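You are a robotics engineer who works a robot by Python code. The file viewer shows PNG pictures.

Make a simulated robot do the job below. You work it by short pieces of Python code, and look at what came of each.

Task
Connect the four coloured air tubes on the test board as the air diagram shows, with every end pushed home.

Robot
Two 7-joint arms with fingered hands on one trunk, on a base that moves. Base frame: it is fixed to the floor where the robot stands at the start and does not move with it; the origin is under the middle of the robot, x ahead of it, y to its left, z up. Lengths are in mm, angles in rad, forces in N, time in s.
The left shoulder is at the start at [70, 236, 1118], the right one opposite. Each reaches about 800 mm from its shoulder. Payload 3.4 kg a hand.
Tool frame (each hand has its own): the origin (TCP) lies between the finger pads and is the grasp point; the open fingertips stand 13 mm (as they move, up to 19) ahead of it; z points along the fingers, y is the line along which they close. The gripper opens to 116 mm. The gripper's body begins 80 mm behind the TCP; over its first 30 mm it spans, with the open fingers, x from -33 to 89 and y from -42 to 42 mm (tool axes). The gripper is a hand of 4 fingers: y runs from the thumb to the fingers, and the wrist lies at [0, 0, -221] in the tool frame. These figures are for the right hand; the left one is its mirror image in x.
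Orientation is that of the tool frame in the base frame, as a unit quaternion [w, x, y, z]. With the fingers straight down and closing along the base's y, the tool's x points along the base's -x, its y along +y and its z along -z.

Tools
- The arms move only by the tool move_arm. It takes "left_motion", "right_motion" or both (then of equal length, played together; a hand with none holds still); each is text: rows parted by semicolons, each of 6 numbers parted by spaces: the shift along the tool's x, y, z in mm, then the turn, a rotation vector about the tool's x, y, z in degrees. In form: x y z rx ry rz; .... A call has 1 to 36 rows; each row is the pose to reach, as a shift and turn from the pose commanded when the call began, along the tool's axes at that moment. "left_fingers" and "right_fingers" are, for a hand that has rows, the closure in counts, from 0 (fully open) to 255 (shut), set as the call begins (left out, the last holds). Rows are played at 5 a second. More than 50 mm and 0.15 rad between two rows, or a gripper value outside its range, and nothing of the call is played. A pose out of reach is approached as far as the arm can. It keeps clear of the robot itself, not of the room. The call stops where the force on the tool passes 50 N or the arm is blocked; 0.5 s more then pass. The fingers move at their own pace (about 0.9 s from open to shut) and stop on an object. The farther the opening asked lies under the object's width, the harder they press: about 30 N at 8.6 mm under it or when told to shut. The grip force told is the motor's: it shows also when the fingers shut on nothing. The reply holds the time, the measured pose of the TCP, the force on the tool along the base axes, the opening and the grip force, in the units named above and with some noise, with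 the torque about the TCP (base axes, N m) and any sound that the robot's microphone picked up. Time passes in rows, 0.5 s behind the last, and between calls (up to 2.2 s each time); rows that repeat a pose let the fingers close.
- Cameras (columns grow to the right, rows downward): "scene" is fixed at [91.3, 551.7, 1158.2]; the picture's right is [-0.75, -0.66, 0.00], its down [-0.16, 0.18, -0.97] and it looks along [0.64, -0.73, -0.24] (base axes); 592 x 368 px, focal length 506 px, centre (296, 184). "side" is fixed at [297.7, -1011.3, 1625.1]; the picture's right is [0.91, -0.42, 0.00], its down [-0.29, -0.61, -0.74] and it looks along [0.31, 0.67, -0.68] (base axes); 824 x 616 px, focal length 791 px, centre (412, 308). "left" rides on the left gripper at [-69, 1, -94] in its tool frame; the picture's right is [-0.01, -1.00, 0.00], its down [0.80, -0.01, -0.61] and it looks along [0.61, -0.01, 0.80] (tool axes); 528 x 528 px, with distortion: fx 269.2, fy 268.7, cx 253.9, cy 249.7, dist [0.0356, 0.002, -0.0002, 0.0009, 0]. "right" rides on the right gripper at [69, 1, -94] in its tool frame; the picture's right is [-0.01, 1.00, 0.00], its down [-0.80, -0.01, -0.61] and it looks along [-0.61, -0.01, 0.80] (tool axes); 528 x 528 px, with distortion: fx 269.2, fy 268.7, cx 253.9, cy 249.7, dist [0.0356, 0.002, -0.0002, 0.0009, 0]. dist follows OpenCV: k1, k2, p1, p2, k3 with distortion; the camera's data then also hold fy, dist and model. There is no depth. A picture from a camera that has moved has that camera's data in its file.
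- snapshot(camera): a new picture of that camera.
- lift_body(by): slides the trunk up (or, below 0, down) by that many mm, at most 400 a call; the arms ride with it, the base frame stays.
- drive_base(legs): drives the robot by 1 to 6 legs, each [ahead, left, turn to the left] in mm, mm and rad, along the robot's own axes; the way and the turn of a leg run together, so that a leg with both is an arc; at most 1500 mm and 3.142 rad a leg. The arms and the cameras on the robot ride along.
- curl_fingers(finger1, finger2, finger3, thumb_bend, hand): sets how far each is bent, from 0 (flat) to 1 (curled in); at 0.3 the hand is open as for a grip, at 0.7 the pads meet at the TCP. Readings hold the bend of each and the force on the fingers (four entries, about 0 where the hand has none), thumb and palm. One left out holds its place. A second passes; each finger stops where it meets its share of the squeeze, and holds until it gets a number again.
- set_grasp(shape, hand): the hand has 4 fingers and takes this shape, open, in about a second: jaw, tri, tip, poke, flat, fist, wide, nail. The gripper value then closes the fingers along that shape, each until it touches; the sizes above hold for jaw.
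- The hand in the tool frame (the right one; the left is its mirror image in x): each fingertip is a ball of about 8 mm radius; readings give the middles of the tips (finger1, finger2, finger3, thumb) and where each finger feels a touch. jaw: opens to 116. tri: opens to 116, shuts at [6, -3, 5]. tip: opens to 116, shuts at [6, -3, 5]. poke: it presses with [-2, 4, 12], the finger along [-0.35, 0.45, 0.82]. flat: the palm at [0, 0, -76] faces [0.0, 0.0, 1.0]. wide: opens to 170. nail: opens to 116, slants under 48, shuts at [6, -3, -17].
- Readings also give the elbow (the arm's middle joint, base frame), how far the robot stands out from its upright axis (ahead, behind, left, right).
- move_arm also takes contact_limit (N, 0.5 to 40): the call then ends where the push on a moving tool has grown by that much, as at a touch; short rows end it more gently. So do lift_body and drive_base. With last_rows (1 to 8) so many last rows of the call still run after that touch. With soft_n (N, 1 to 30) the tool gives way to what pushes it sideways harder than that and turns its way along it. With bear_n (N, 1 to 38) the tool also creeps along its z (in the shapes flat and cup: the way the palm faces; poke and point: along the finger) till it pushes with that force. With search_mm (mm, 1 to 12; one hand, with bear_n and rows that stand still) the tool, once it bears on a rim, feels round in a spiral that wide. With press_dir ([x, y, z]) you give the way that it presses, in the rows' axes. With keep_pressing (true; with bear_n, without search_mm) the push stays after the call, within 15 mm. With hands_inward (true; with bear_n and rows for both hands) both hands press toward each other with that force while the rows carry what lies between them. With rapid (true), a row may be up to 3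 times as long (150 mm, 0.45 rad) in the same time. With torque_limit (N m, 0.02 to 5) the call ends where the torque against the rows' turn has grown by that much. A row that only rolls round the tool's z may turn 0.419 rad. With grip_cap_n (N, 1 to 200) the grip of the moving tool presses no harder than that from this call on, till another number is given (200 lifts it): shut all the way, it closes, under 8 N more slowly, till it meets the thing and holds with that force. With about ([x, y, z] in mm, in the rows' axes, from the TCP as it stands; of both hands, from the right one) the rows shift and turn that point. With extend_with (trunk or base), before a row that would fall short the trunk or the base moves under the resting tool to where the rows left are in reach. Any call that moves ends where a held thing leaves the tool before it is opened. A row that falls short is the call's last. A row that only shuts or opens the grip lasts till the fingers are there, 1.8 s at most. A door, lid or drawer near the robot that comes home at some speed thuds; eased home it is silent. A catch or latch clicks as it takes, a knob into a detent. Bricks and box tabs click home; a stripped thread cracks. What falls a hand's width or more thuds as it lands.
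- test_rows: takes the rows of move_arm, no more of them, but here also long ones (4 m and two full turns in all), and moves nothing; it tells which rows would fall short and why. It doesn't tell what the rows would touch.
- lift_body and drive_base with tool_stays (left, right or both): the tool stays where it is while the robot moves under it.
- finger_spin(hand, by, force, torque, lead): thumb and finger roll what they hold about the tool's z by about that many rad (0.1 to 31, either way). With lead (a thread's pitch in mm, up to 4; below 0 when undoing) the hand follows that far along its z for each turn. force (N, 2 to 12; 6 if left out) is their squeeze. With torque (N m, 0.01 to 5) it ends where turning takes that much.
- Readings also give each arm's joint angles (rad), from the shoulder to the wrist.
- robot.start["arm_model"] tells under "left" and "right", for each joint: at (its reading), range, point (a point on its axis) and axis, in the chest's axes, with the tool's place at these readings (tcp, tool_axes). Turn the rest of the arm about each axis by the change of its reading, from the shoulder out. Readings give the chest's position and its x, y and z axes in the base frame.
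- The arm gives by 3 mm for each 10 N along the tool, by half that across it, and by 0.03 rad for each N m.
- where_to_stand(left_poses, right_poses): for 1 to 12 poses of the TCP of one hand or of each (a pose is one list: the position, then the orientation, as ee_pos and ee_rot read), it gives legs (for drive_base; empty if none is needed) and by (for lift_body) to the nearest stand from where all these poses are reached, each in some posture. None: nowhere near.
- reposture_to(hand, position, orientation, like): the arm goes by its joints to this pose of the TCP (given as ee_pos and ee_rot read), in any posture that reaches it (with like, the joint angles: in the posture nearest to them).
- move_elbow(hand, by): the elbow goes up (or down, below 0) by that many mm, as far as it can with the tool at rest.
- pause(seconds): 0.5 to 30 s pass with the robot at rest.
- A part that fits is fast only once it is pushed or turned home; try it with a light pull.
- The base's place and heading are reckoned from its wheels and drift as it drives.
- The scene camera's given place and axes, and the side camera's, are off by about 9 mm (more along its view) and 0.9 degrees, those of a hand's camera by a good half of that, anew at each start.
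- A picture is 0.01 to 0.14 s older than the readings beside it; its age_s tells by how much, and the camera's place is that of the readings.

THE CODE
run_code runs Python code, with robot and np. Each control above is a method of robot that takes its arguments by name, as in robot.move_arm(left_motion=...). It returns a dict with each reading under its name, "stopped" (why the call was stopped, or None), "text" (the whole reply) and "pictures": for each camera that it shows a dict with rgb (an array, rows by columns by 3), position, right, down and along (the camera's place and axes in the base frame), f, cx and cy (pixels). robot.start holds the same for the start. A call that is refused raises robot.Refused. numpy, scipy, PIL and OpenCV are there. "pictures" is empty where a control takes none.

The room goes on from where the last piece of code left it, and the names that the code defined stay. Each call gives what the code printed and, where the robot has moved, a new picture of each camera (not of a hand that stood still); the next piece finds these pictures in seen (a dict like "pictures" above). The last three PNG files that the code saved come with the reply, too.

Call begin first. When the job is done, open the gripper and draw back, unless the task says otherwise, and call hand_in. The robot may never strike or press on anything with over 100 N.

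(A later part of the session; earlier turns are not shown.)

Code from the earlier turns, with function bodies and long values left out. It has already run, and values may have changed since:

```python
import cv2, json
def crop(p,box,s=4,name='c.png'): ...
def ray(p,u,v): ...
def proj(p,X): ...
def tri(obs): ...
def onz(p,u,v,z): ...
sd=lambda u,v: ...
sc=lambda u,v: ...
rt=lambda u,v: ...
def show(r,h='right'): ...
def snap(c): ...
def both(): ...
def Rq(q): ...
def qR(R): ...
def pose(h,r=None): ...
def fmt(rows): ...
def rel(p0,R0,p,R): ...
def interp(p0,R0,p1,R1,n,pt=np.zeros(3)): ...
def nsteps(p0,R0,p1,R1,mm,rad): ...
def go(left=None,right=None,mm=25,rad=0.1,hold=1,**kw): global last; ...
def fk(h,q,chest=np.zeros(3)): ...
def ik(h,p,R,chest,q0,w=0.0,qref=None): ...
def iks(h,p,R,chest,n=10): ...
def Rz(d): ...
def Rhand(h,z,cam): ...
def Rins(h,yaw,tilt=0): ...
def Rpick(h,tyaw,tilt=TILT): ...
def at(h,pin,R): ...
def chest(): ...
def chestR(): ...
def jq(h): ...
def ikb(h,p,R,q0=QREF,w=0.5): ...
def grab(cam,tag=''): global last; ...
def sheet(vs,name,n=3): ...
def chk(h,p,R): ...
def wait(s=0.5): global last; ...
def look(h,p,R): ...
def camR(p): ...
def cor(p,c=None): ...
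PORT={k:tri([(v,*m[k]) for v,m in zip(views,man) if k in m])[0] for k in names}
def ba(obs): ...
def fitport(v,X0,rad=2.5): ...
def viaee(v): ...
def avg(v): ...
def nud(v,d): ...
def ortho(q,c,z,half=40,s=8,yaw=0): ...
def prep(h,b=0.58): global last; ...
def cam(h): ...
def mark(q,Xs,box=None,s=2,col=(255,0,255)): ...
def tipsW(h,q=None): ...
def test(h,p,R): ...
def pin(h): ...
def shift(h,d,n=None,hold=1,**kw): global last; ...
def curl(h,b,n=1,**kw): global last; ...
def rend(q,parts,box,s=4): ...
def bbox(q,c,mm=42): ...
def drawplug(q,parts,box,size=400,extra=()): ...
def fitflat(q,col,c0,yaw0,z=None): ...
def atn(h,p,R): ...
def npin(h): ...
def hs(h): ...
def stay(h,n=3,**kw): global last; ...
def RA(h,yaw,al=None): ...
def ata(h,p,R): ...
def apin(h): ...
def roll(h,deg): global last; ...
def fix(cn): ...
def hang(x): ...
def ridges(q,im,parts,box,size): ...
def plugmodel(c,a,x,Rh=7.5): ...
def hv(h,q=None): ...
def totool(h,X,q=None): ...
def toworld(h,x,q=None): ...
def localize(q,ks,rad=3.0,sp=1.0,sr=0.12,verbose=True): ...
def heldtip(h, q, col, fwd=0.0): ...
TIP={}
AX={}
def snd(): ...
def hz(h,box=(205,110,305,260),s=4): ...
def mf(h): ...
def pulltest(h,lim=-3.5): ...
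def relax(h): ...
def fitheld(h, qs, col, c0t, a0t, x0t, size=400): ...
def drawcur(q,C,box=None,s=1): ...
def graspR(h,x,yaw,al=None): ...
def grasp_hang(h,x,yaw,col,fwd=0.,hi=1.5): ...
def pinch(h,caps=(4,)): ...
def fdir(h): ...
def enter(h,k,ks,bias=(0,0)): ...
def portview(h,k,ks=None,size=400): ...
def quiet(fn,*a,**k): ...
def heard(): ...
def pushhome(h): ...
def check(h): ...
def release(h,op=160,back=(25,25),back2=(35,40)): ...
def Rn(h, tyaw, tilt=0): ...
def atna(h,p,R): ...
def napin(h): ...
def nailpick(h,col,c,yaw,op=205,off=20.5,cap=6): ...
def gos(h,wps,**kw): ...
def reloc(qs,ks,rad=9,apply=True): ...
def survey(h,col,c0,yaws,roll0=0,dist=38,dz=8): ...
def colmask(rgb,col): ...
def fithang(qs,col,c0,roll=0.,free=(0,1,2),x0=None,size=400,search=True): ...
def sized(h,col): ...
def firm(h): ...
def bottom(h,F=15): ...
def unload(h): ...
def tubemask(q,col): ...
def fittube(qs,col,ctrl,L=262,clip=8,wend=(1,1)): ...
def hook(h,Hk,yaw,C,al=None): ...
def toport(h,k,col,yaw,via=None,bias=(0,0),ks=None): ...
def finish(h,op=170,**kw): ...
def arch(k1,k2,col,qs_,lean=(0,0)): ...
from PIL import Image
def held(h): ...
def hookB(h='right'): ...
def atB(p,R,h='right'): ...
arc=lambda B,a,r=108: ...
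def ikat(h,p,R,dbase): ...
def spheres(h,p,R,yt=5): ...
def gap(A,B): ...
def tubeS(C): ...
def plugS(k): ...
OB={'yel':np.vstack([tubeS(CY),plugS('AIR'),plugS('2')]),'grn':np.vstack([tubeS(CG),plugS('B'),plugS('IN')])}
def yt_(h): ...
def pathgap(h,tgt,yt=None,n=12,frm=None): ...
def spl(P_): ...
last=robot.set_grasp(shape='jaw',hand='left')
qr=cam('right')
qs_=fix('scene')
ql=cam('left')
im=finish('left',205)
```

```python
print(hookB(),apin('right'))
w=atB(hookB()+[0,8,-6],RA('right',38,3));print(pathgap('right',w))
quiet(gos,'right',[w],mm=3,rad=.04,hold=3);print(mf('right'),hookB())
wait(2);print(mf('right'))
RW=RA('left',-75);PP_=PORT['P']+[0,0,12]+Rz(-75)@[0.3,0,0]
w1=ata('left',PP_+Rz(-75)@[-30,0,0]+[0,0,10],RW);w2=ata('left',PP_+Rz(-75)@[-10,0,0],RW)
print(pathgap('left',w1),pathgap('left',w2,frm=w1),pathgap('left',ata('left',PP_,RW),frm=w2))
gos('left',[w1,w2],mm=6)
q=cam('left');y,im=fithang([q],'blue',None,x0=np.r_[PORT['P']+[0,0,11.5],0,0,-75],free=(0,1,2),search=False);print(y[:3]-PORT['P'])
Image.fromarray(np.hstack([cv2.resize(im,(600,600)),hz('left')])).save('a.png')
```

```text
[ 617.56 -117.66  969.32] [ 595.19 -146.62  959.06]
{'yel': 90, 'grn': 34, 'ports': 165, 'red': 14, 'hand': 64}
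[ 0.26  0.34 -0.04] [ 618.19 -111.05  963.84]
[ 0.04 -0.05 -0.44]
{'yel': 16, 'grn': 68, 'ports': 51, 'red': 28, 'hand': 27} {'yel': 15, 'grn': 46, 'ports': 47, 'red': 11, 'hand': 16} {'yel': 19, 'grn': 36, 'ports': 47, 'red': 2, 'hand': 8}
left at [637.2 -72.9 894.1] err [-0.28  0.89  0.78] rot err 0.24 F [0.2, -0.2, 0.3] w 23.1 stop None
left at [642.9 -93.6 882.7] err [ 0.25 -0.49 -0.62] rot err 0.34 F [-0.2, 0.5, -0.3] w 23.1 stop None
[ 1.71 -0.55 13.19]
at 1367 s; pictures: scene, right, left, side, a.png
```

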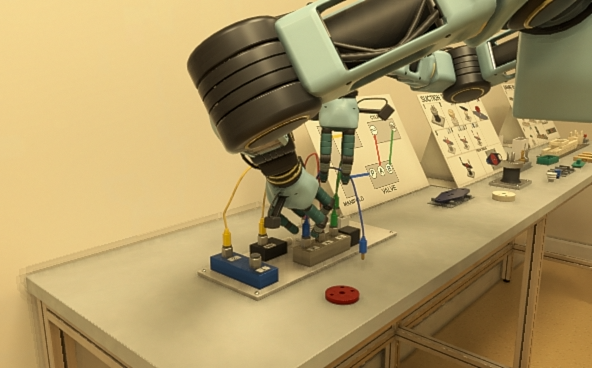

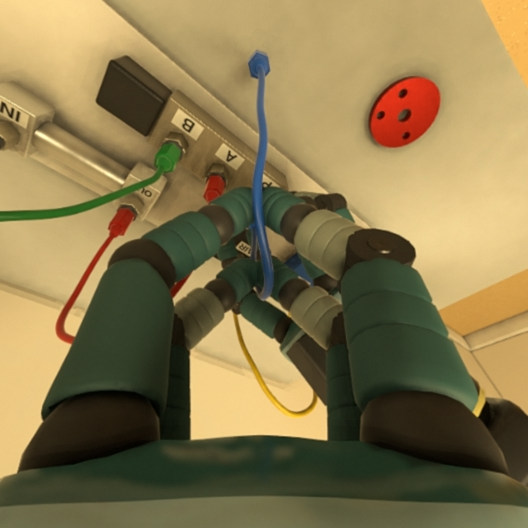

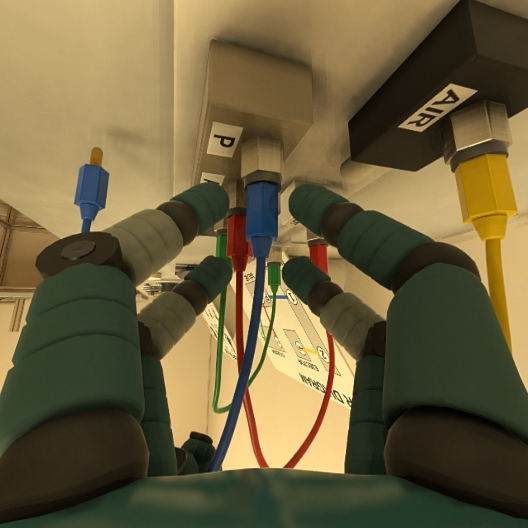

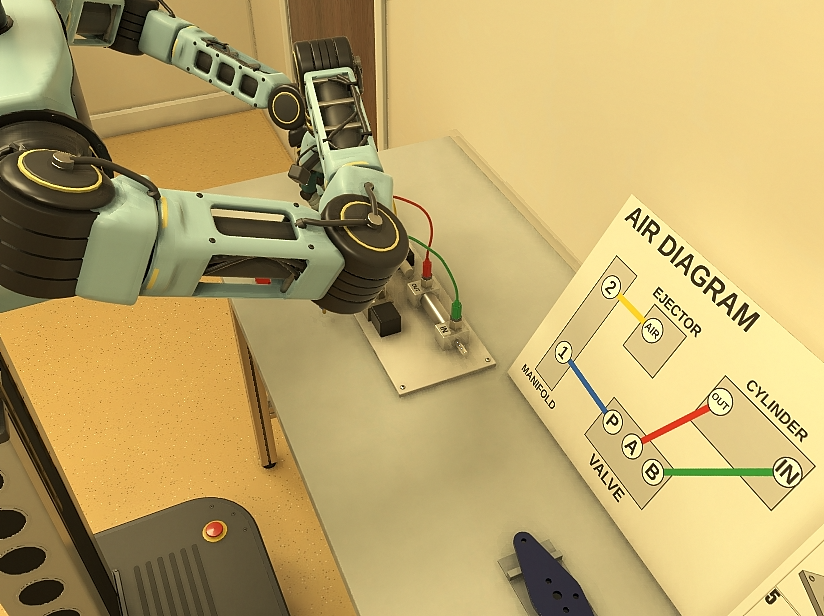

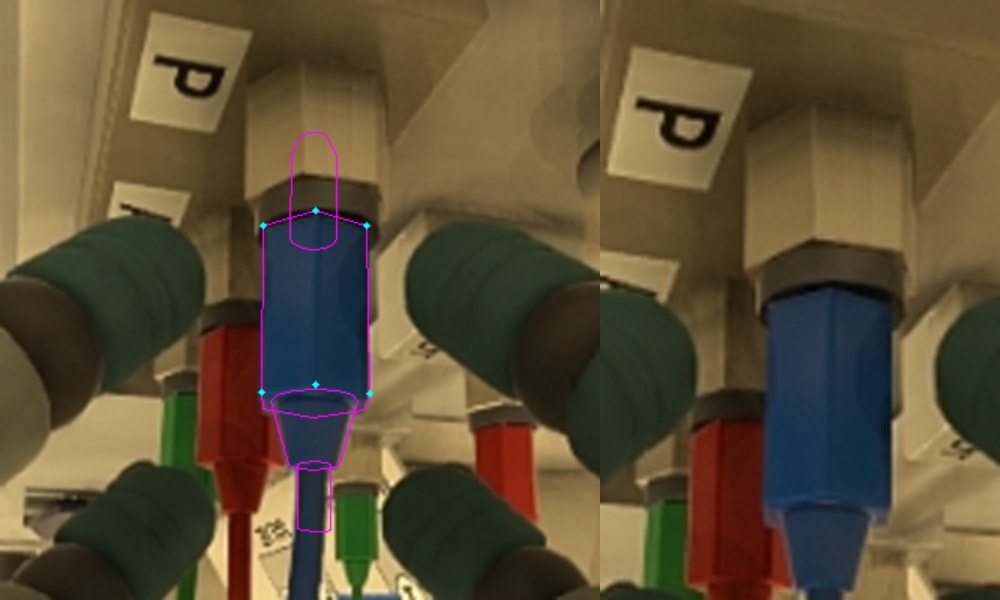

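```python
c=y[:3]+Rz(-75)@[-1.2,0,0]+[0,0,0.5]
quiet(shift,'left',c-apin('left'),n=4);i0=hz('left')
quiet(pinch,'left');print(last['left_finger forces'],mf('left'));firm('left');quiet(stay,'left',4,left_fingers=255,grip_cap_n=17);print(mf('left'))
for i in range(8):
    f=mf('left')
    if f[2]>15.5: break
    lat=np.clip(f[:2]*0.12,-.5,.5)*(np.linalg.norm(f[:2])>1.2)
    quiet(shift,'left',[lat[0],lat[1],-1.6],n=2,hold=3,contact_limit=12);print(mf('left'),'%.1f'%apin('left')[2],heard(),last['stopped'])
i1=hz('left');unload('left');quiet(stay,'left',4,left_fingers=205);wait(1);i2=hz('left');print(mf('right'))
release('left',205)
Image.fromarray(np.hstack([i0,i1,i2])).save('a.png')
```

```text
[3.1, 0.0, 0.0, 0.0, 3.1, 0.0] [ 0.09 -0.11 -0.18]
left grip [10.6, 0.0, 0.0, 0.2, 10.5, 0.0] [-18.8, 12.4, 4.4] [-17.6, -11.5, 4.4] None
[ 0.21 -0.35  0.  ]
[ 0.17 -0.79  1.74] 867.2 [] None
[-0.56 -0.59  4.24] 867.8 [] None
[-0.17  0.02  8.61] 866.3 [] None
[-0.35 -0.32 10.69] 865.8 [] None
[-0.06 -1.82 13.48] 865.2 [] None
[ 0.08  0.65 16.1 ] 864.9 [] None
unloaded [-0.78 -0.53  2.42]
[-0.2   0.03 -0.17]
left pin [640.87 -79.98 910.29] F [-0.1, 0.9, 0.3] M [0.03, 0.01, 0.02] w 22.1 fing [0.0, 0.1, 0.0, 0.2, 0.0, 0.0] stop None
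left pin [622.67 -18.38 936.09] F [-0.5, -0.3, 1.0] M [0.03, -0.02, 0.0] w 22.1 fing [0.0, 0.0, 0.0, 0.0, 0.1, 0.1] stop None
at 1395 s; pictures: scene, left, side, a.png
```

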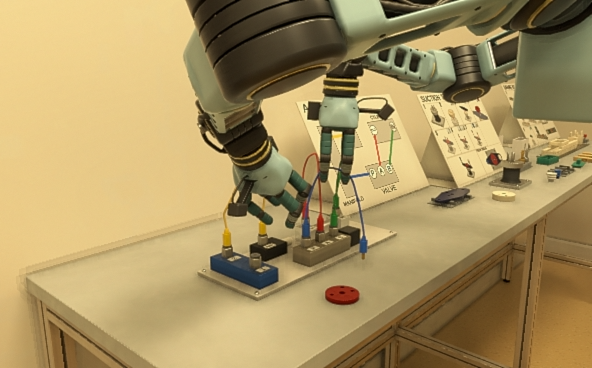

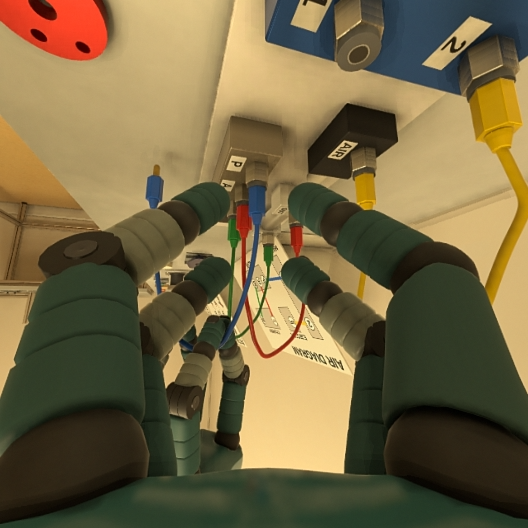

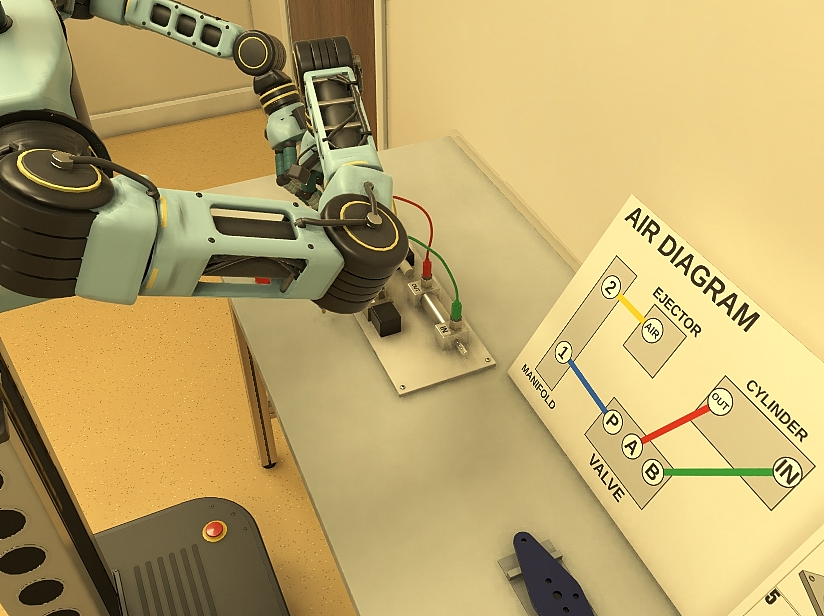

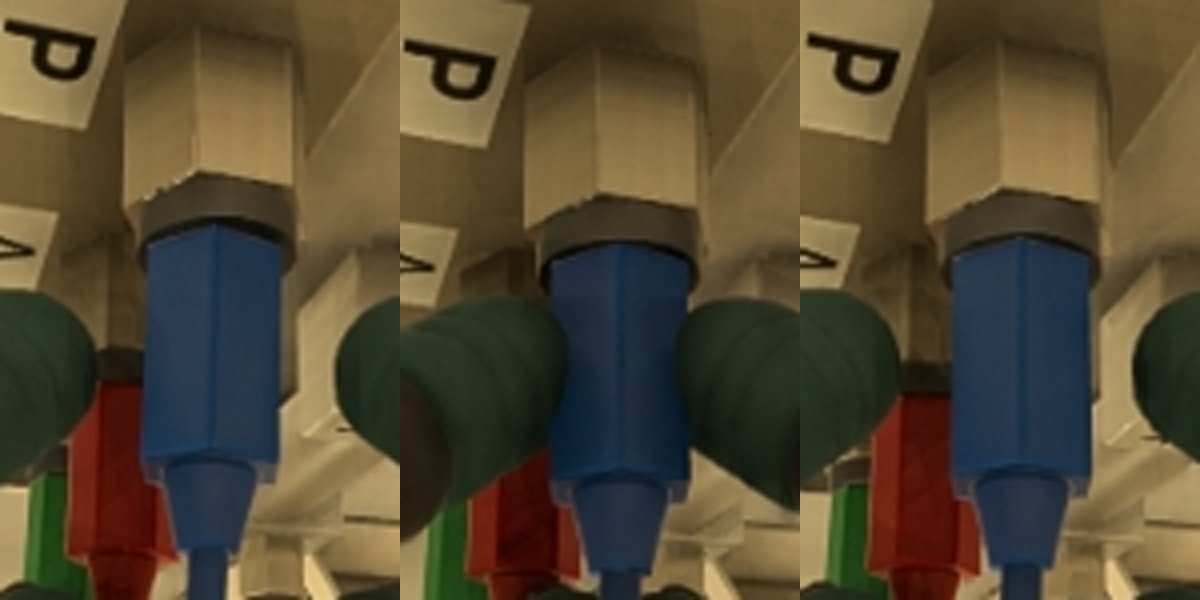

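```python
def RHk(yaw,al):
    a=np.radians(al);return Rhand('right',Rz(yaw)@[np.sin(a),0,-np.cos(a)],Rz(yaw)@[-1,0,0])
OB['blu']=plugS('P')
w=ata('left',(548,70,905),RA('left',-62));print(pathgap('left',w));gos('left',[w],mm=12,left_fingers=150)
P_=PORT['P']
W=[atB(np.r_[(P_+Rz(ps)@[r,0,0])[:2],z],RHk(ps+180,al)) for ps,r,z,al in [(-165,29,963,-5),(-190,28,963,-12),(-212,28,963,-18),(-232,28,963,-20)]]
f_=None
for w in W:
    print(pathgap('right',w,frm=f_),test('right',*w)[:60]);f_=w
for w in W:
    ok=quiet(gos,'right',[w],mm=4,rad=.03,hold=3);print(ok,hookB(),mf('right'),jq('right'))
    if not ok or mf('right')[2]<-1.2: break
wait(10);print(mf('right'))
ql=cam('left');qr=cam('right');qs_=fix('scene')
Image.fromarray(np.hstack([ql['rgb'],qr['rgb']])).save('a.png')
```

```text
{'yel': 34, 'grn': 152, 'ports': 53, 'red': 107, 'blu': 87, 'hand': 72}
left at [554.7  60.5 921.6] err [1.22 0.8  0.94] rot err 0.15 F [-0.8, 0.1, -0.2] w 47.0 stop None
{'yel': 81, 'grn': 49, 'ports': 156, 'red': 15, 'blu': 74, 'hand': 114} every row is in reach
right fingertips at the last pose, as 
{'yel': 58, 'grn': 61, 'ports': 147, 'red': 24, 'blu': 74, 'hand': 102} every row is in reach
right fingertips at the last pose, as 
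{'yel': 41, 'grn': 71, 'ports': 140, 'red': 34, 'blu': 74, 'hand': 94} every row is in reach
right fingertips at the last pose, as 
{'yel': 31, 'grn': 80, 'ports': 135, 'red': 41, 'blu': 74, 'hand': 92} every row is in reach
right fingertips at the last pose, as 
True [613.25 -97.72 962.78] [-0.03  0.59  0.  ] [ 1.15 -0.04 -1.27  1.38  1.17 -1.82 -0.5 ]
True [616.98 -85.83 962.3 ] [ 0.17 -0.01 -0.1 ] [ 1.12 -0.11 -1.18  1.23  1.19 -1.83 -0.17]
True [616.8  -77.41 964.36] [-0.07 -0.03 -0.51] [ 1.06 -0.12 -1.07  1.19  1.2  -1.78  0.15]
True [625.66 -70.27 962.95] [ 0.14  0.09 -0.23] [ 1.03 -0.1  -1.05  1.22  1.16 -1.7   0.47]
[ 0.    0.02 -0.15]
at 1422 s; pictures: scene, right, left, side, a.png
```

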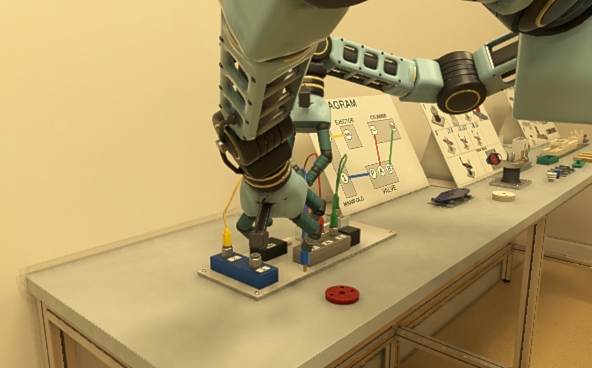

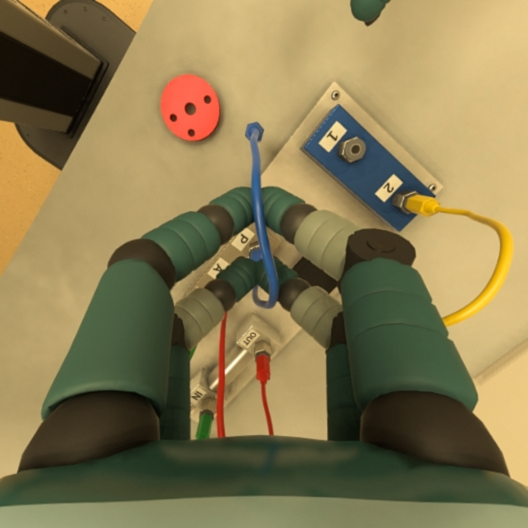

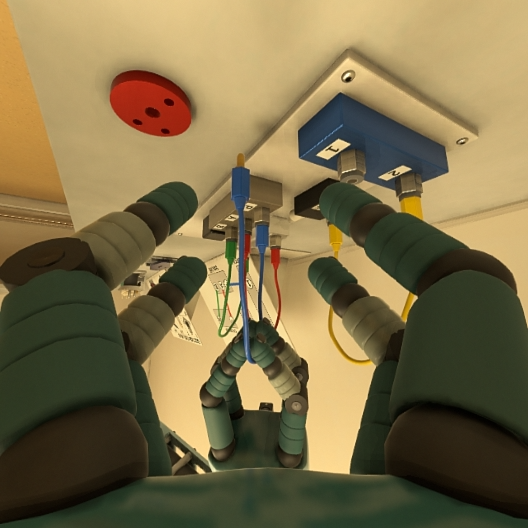

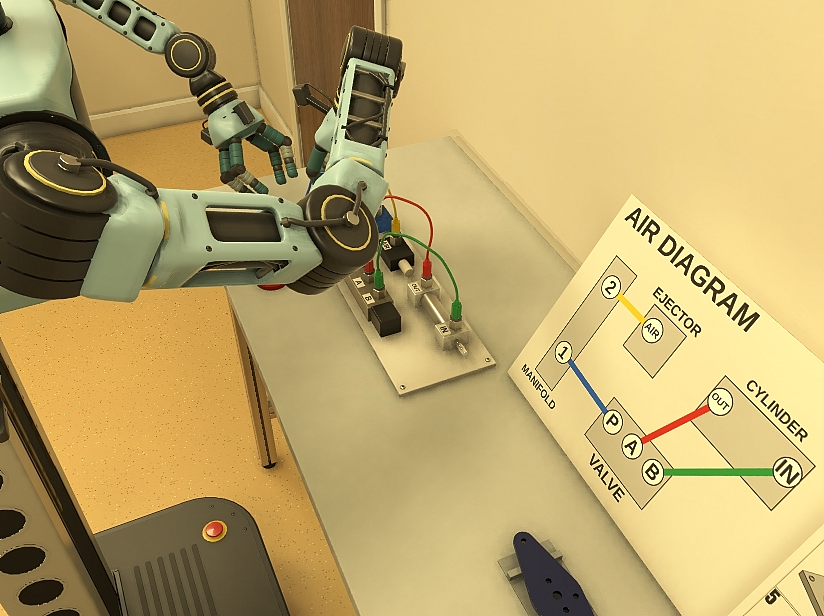

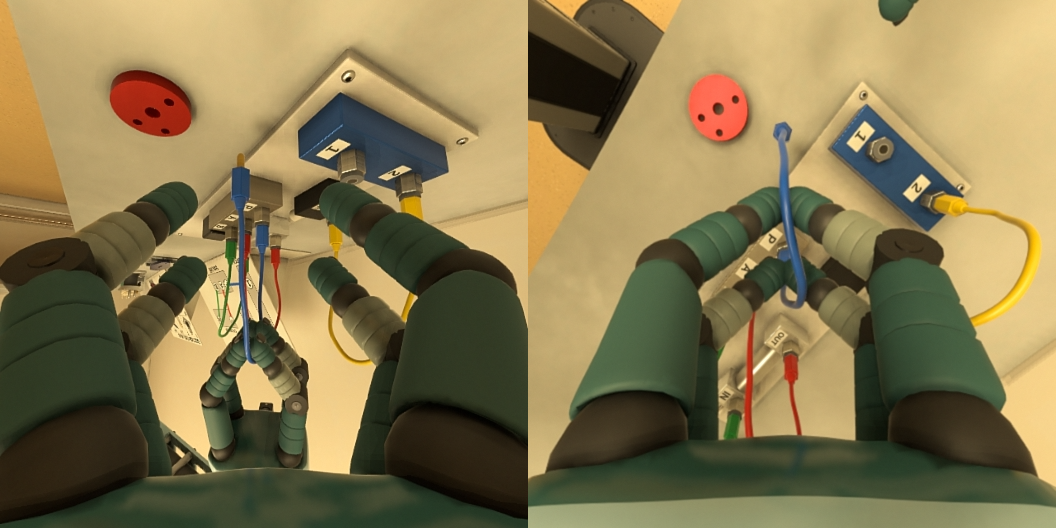

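```python
X,e=tri([(ql,240.5,182),(qr,254.5,130),(qs_,305,258)]);print(X,e)
OB['mani']=np.array([[xx,yy,825,13] for xx in (636,650,670) for yy in (22,36)],float)
tg=[ata('left',X-Rz(yw)@[38,0,0]+[0,0,8],RA('left',yw)) for yw in (-84,-42)]
g1=pathgap('left',tg[0],30);g2=pathgap('left',tg[1],30,frm=tg[0]);print(g1,g2)
if min(min(g1.values()),min(g2.values()))>10:
    x,Q2,im=survey('left','blue',X,[-84,-42]);Image.fromarray(im).save('a.png')
    for i in range(3):
        q=cam('left');y,_=fithang([q],'blue',None,x0=x,free=(0,1,2),search=False);print(proj(q,y[:3]))
    qr=cam('right');Image.fromarray(drawplug(qr,[],bbox(qr,x[:3],16),400)).save('b.png')
```

```text
[578.02  -9.84 856.51] [1.43 0.21 1.57]
{'yel': 73, 'grn': 162, 'ports': 30, 'red': 124, 'blu': 86, 'mani': 30, 'hand': 71} {'yel': 75, 'grn': 156, 'ports': 33, 'red': 124, 'blu': 87, 'mani': 32, 'hand': 72}
plug [579.21 -11.4  856.87  -0.28   0.91   0.  ] [ 0.59  1.44 -1.37  2.34  0.5  -0.49 -0.98]
[254.34 216.76]
[254.32 216.93]
[254.55 216.85]
at 1429 s; pictures: scene, left, side, a.png, b.png
```

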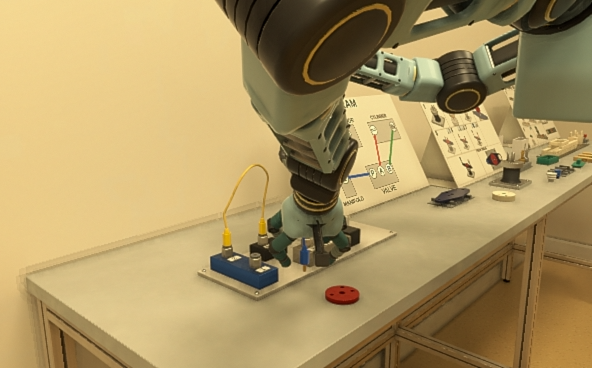

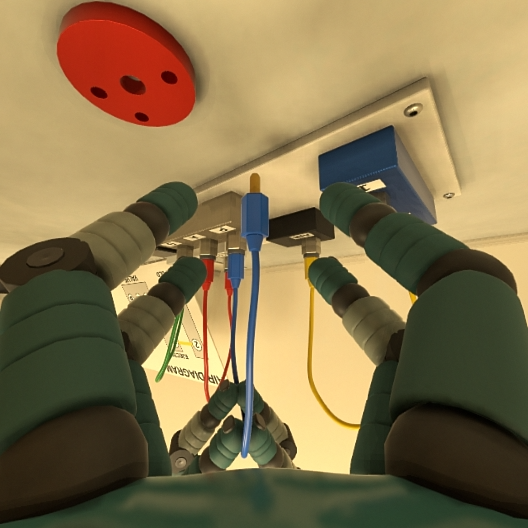

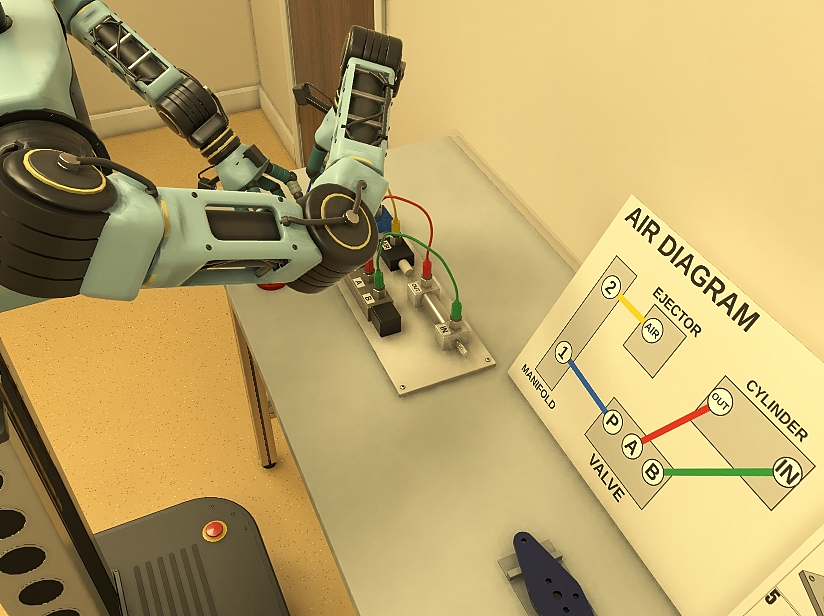

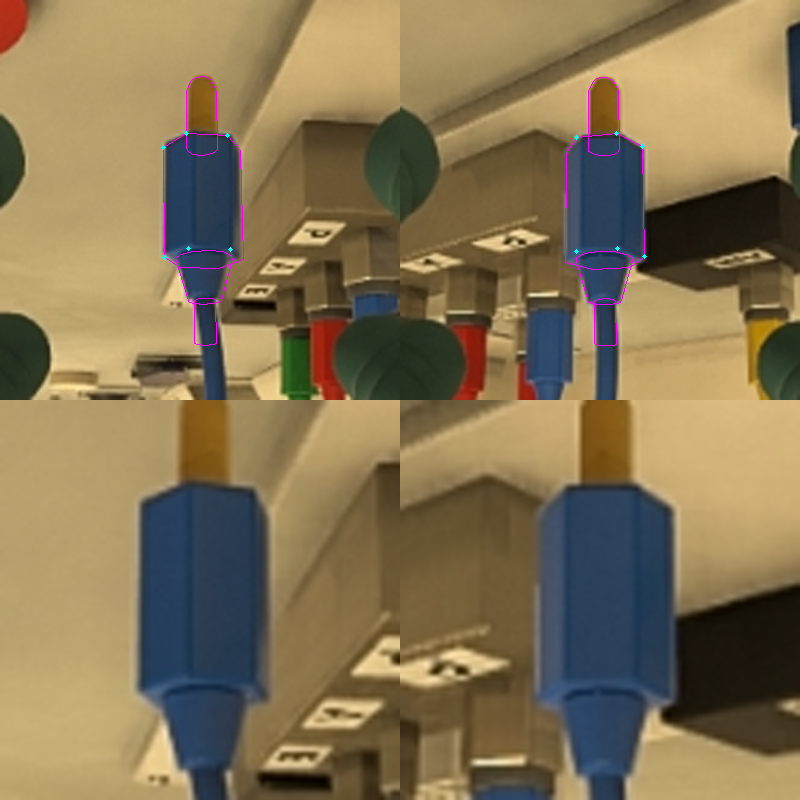

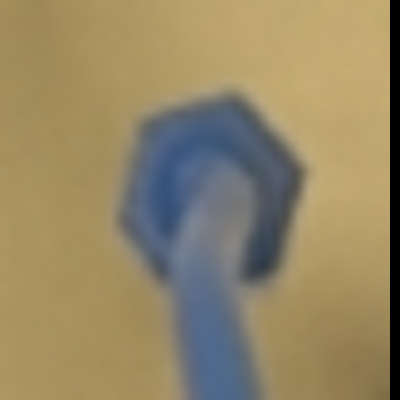

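```python
x,im0=fithang(Q2,'blue',None,x0=np.r_[x[:5],-69],free=(0,1,2,3,4),search=False);print(x)
Rg=graspR('left',x,-69);print(pathgap('left',ata('left',x[:3],Rg),24,n=1))
im1=quiet(grasp_hang,'left',x,-69,'blue',fwd=-2.2,hi=1.0);print(apin('left')-x[:3],last['stopped'])
i2=sized('left','blue')
Image.fromarray(np.hstack([cv2.resize(im1,(480,480)),i2])).save('a.png')
```

```text
[579.12 -11.18 856.98  -0.18   1.07 -69.  ]
{'yel': 77, 'grn': 129, 'ports': 31, 'red': 91, 'blu': 54, 'mani': 30, 'hand': 49}
[-0.97  1.67  0.86] None
size depth 3.6, along 1.5, side -0.5
at 1434 s; pictures: scene, left, side, a.png
```

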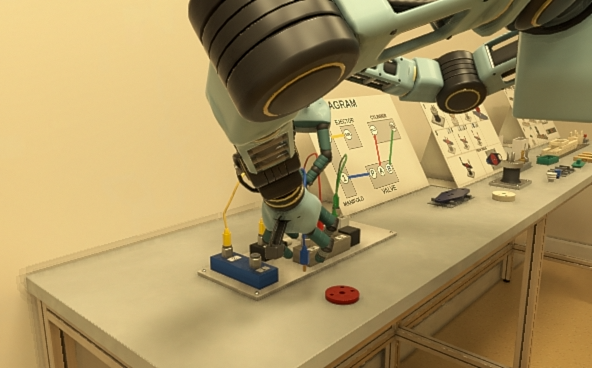

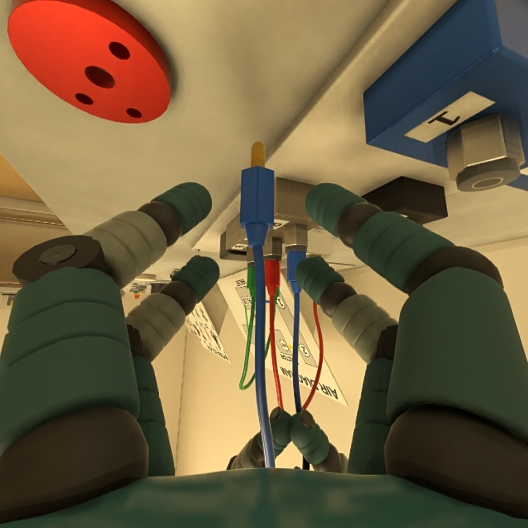

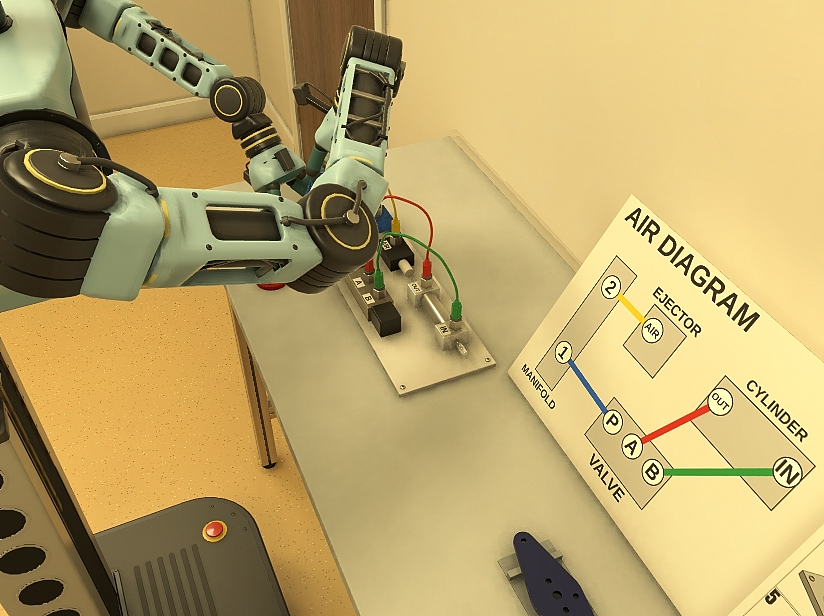

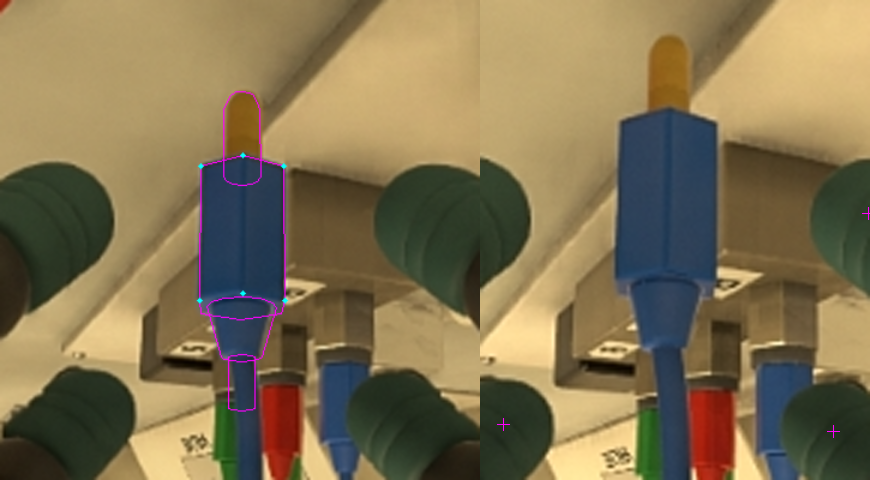

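```python
quiet(pinch,'left');hs('left');i3=hv('left')
ok=min(last['left_finger forces'][0],last['left_finger forces'][4])>3 and firm('left')
wait(1);i4=hv('left');print(ok,last['left_finger forces'])
Image.fromarray(np.hstack([i3,i4])).save('a.png')
```

```text
left npin [584.31 -23.24 899.21] F [-0.3, -0.1, -0.1] w 6.9 ff 2.9 fing [3.1, 0.0, 0.0, 0.0, 3.2, 0.1] 
  tips [[-18.9, 13.5, 3.7], [19.3, 5.4, 3.7], [18.8, -6.1, 3.8], [-19.6, -10.9, 4.1]] 
  touch [[-17.7, 7.8, 4.7], None, None, [-19.1, -4.7, 3.6]] None
left grip [11.0, 0.1, 0.0, 0.1, 11.1, 0.1] [-19.1, 13.2, 4.2] [-19.6, -10.9, 4.1] None
True [11.0, 0.1, 0.0, 0.0, 11.1, 0.0]
at 1441 s; pictures: scene, left, side, a.png
```

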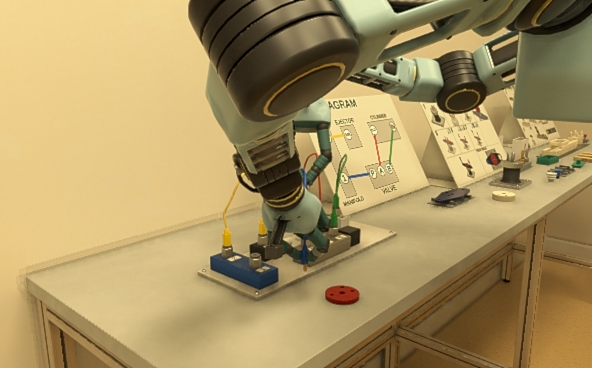

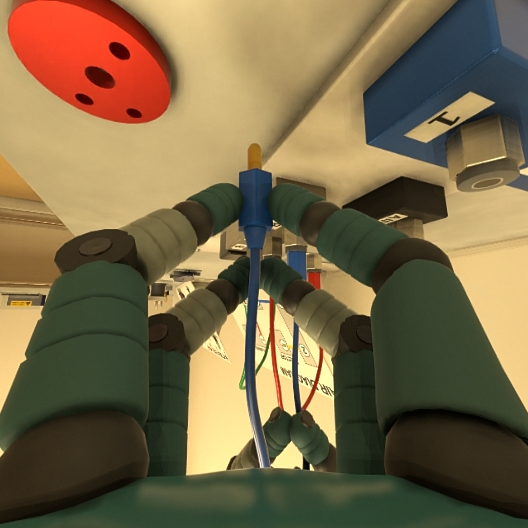

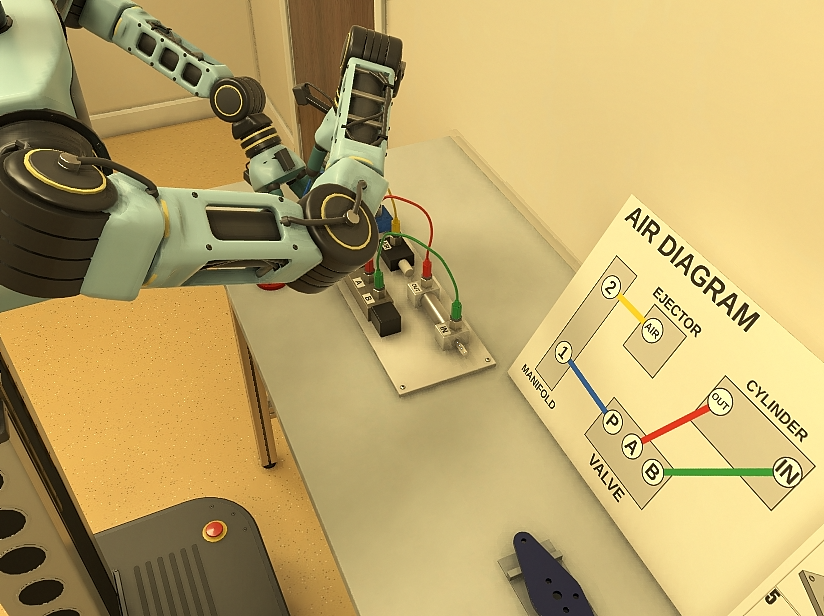

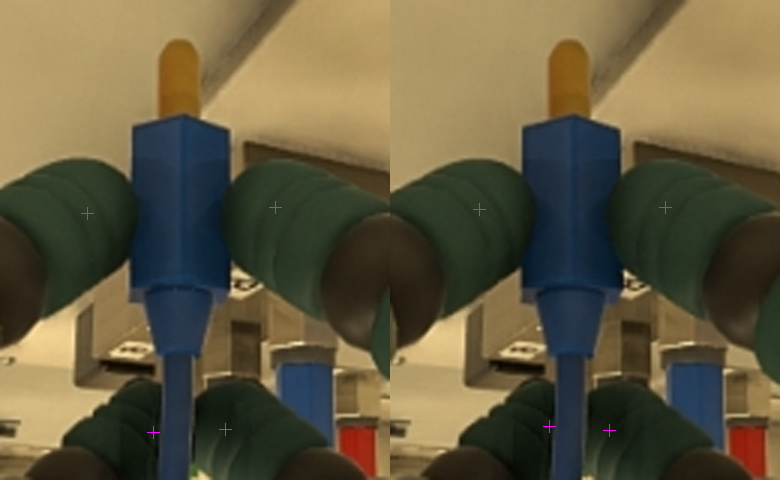

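```python
p,R=pose('right');w1=(p-R[:,2]*55,R);w2=(np.array([640,-120,1090.]),RHk(-30,0))
print(pathgap('right',w1,22),pathgap('right',w2,22,frm=w1),test('right',*w1)[:40],test('right',*w2)[:40])
quiet(stay,'right',4,right_fingers=190)
ok=quiet(gos,'right',[w1],mm=6,contact_limit=3);print(ok,last['stopped'],mf('right'))
qr=cam('right');ql=cam('left');print(last['left_finger forces'])
Image.fromarray(np.hstack([ql['rgb'],qr['rgb']])).save('a.png')
for yw in (-40,-50,-60,-70,-80):
    print(yw,[['%s %.0f'%(k,min(gap(spheres('left',*ata('left',PORT['1']+[0,0,z],RA('left',yw)),yt),OB[k]) for z in (11,25,45))) for k in ('yel',)] for yt in (8,20)],'%.1f %.2f'%ikb('left',*ata('left',PORT['1']+[0,0,11],RA('left',yw)),q0=jq('left'))[1:3])
```

```text
{'yel': 24, 'grn': 88, 'ports': 131, 'red': 47, 'blu': 79, 'mani': 141, 'hand': 47} {'yel': 56, 'grn': 97, 'ports': 184, 'red': 54, 'blu': 128, 'mani': 196, 'hand': 80} every row is in reach
right fingertips a every row is in reach
right fingertips a
True None [-0.1 -0.3 -0.2]
[11.2, 0.0, 0.0, 0.1, 11.0, 0.0]
-40 [['yel 22'], ['yel 18']] 0.0 0.49
-50 [['yel 19'], ['yel 14']] 0.0 0.57
-60 [['yel 16'], ['yel 11']] 0.0 0.65
-70 [['yel 11'], ['yel 7']] 0.0 0.51
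-80 [['yel 6'], ['yel 2']] 0.0 0.30
at 1447 s; pictures: scene, right, side, a.png
```

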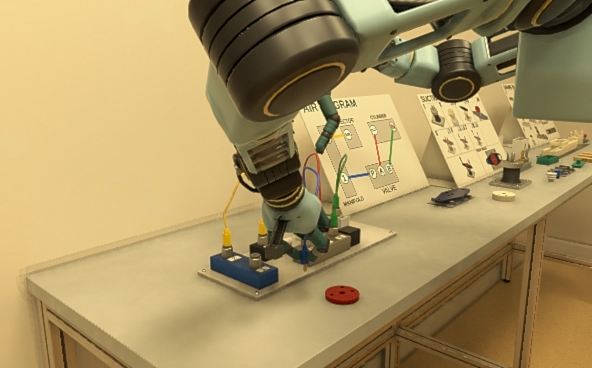

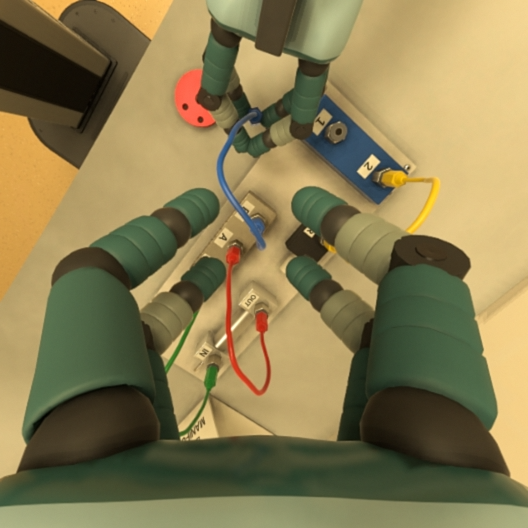

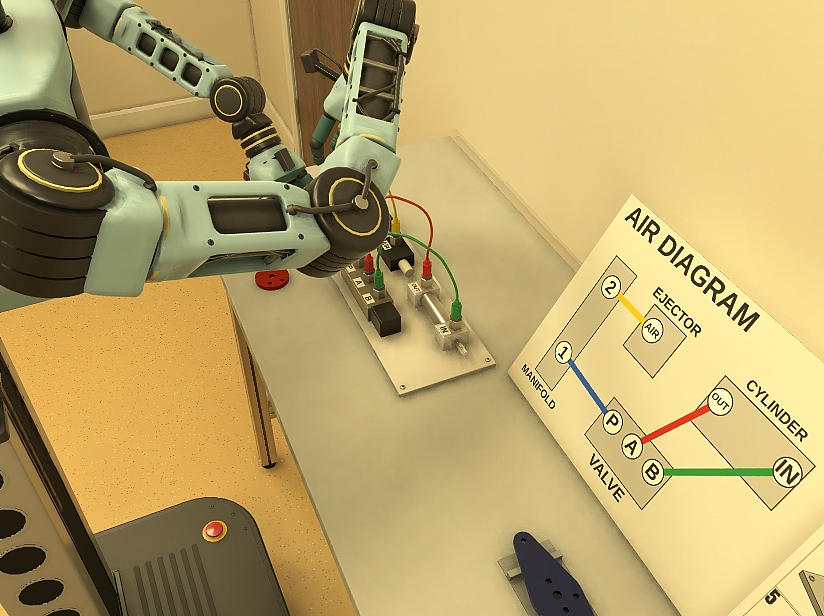

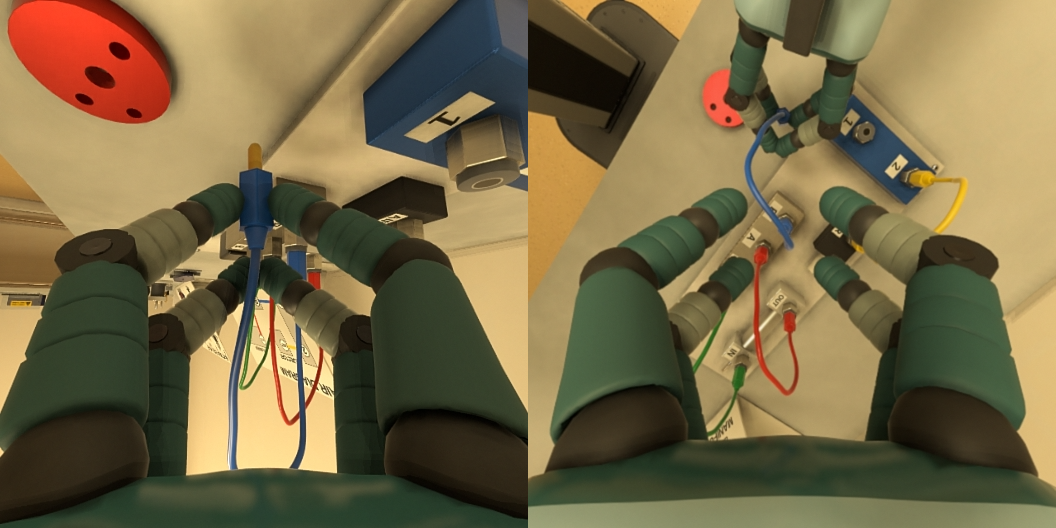

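```python
gos('right',[w2],mm=12)
k='1';RW=RA('left',-58)
w1=ata('left',(590,0,903),RA('left',-65));w2=ata('left',PORT[k]+[0,0,47],RW)
print(pathgap('left',w1,8),pathgap('left',w2,8,frm=w1))
gos('left',[w1,w2],mm=5,rad=.03)
q=cam('left');TIP['left'],AX['left'],im0=heldtip('left',q,'blue');print(TIP['left'],last['left_finger forces'],mf('left'))
quiet(go,left=(PORT[k]+[0,0,11]-RW@TIP['left'],RW),mm=4)
i1,e=portview('left',k,[k],600)
Image.fromarray(np.hstack([cv2.resize(im0,(600,600)),i1])).save('a.png')
```

```text
right at [ 639.5 -119.8 1089.5] err [-0.5  0.2 -0.5] rot err 0.61 F [-0.1, -0.7, -0.1] w 30.1 stop None
{'yel': 60, 'grn': 130, 'ports': 43, 'red': 93, 'blu': 60, 'mani': 43, 'hand': 120} {'yel': 16, 'grn': 142, 'ports': 37, 'red': 98, 'blu': 76, 'mani': 54, 'hand': 120}
left at [596.2 -10.1 918.7] err [1.27 0.47 0.04] rot err 0.23 F [-0.4, 0.0, -0.1] w 5.1 stop None
left at [655.8  19.3 914.8] err [ 0.36  0.08 -0.17] rot err 0.44 F [0.5, 0.7, -0.1] w 5.1 stop None
held: lateral, up, lean [-0.79  1.03  1.12]
[-34.99   0.47  23.66] [11.1, 0.0, 0.0, 0.0, 11.1, 0.0] [ 0.06 -0.59  0.2 ]
tip-port (fwd,left,up) [-1.36 -2.14  8.56] nudge [-1.11  0.39 -2.47]
at 1457 s; pictures: scene, right, left, side, a.png
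```

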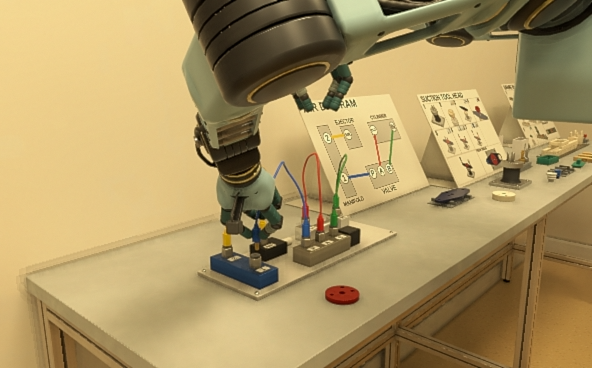

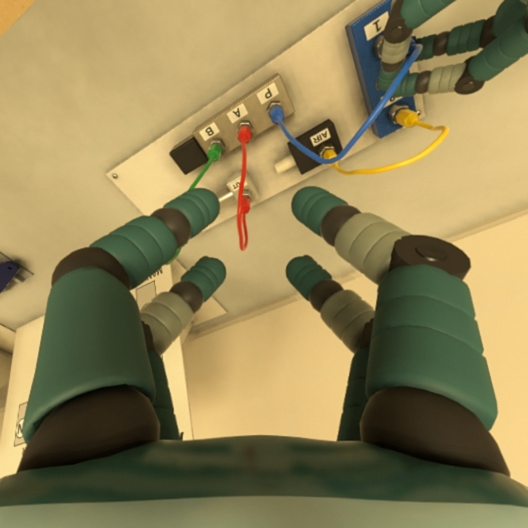

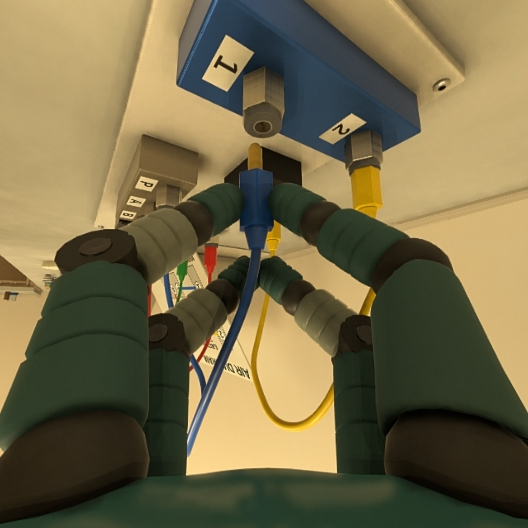

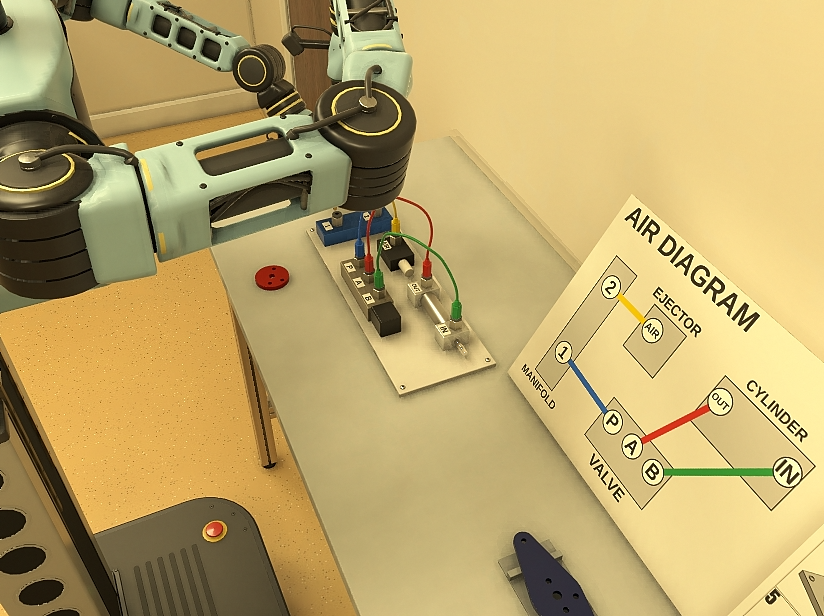

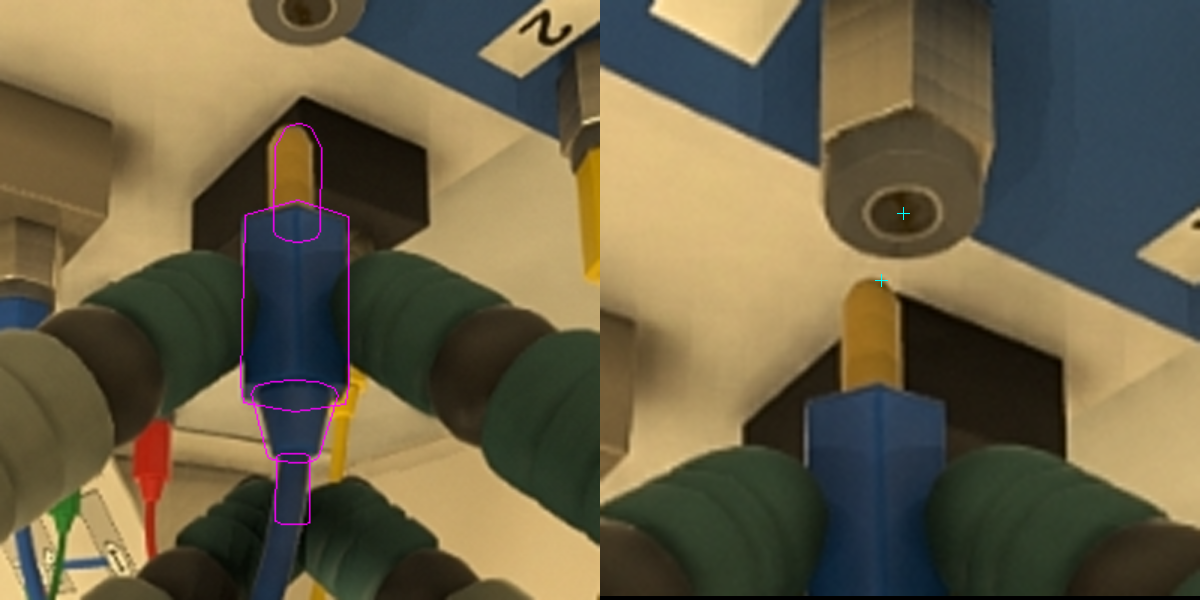

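```python
TIP['left']=TIP['left']+[0,1.05,0]
im=enter('left','1',['1'],bias=(-1.3,0))
Image.fromarray(im).save('a.png')
```

```text
tip-port (fwd,left,up) [-1.46 -2.76  8.67] nudge [-1.1   0.4  -2.56]
left pin [667.29   7.11 908.33] F [0.5, -0.1, 0.9] M [0.01, -0.01, -0.01] w 5.1 fing [11.2, 0.0, 0.0, 0.0, 11.1, 0.0] stop None
tip-port (fwd,left,up) [-2.49 -0.22  4.87] nudge [-2.57  0.16 -1.68]
left pin [667.26   7.08 908.32] F [-0.8, 0.3, -0.6] M [-0.01, -0.02, 0.01] w 5.1 fing [11.1, 0.1, 0.0, 0.1, 11.2, 0.0] stop None
left pin [666.1    5.29 899.68] F [-0.7, -0.3, 0.5] M [-0.01, 0.05, 0.01] w 5.0 fing [11.3, 0.1, 0.0, 0.0, 10.7, 0.0] stop stopped in row 13 (left hand): the force on the tool changed by as much as was asked; the commanded pose now lies on the row's line, as far along as the tool got
mean F [-0.29 -0.09  3.09]
at 1463 s; pictures: scene, left, side, a.png
```

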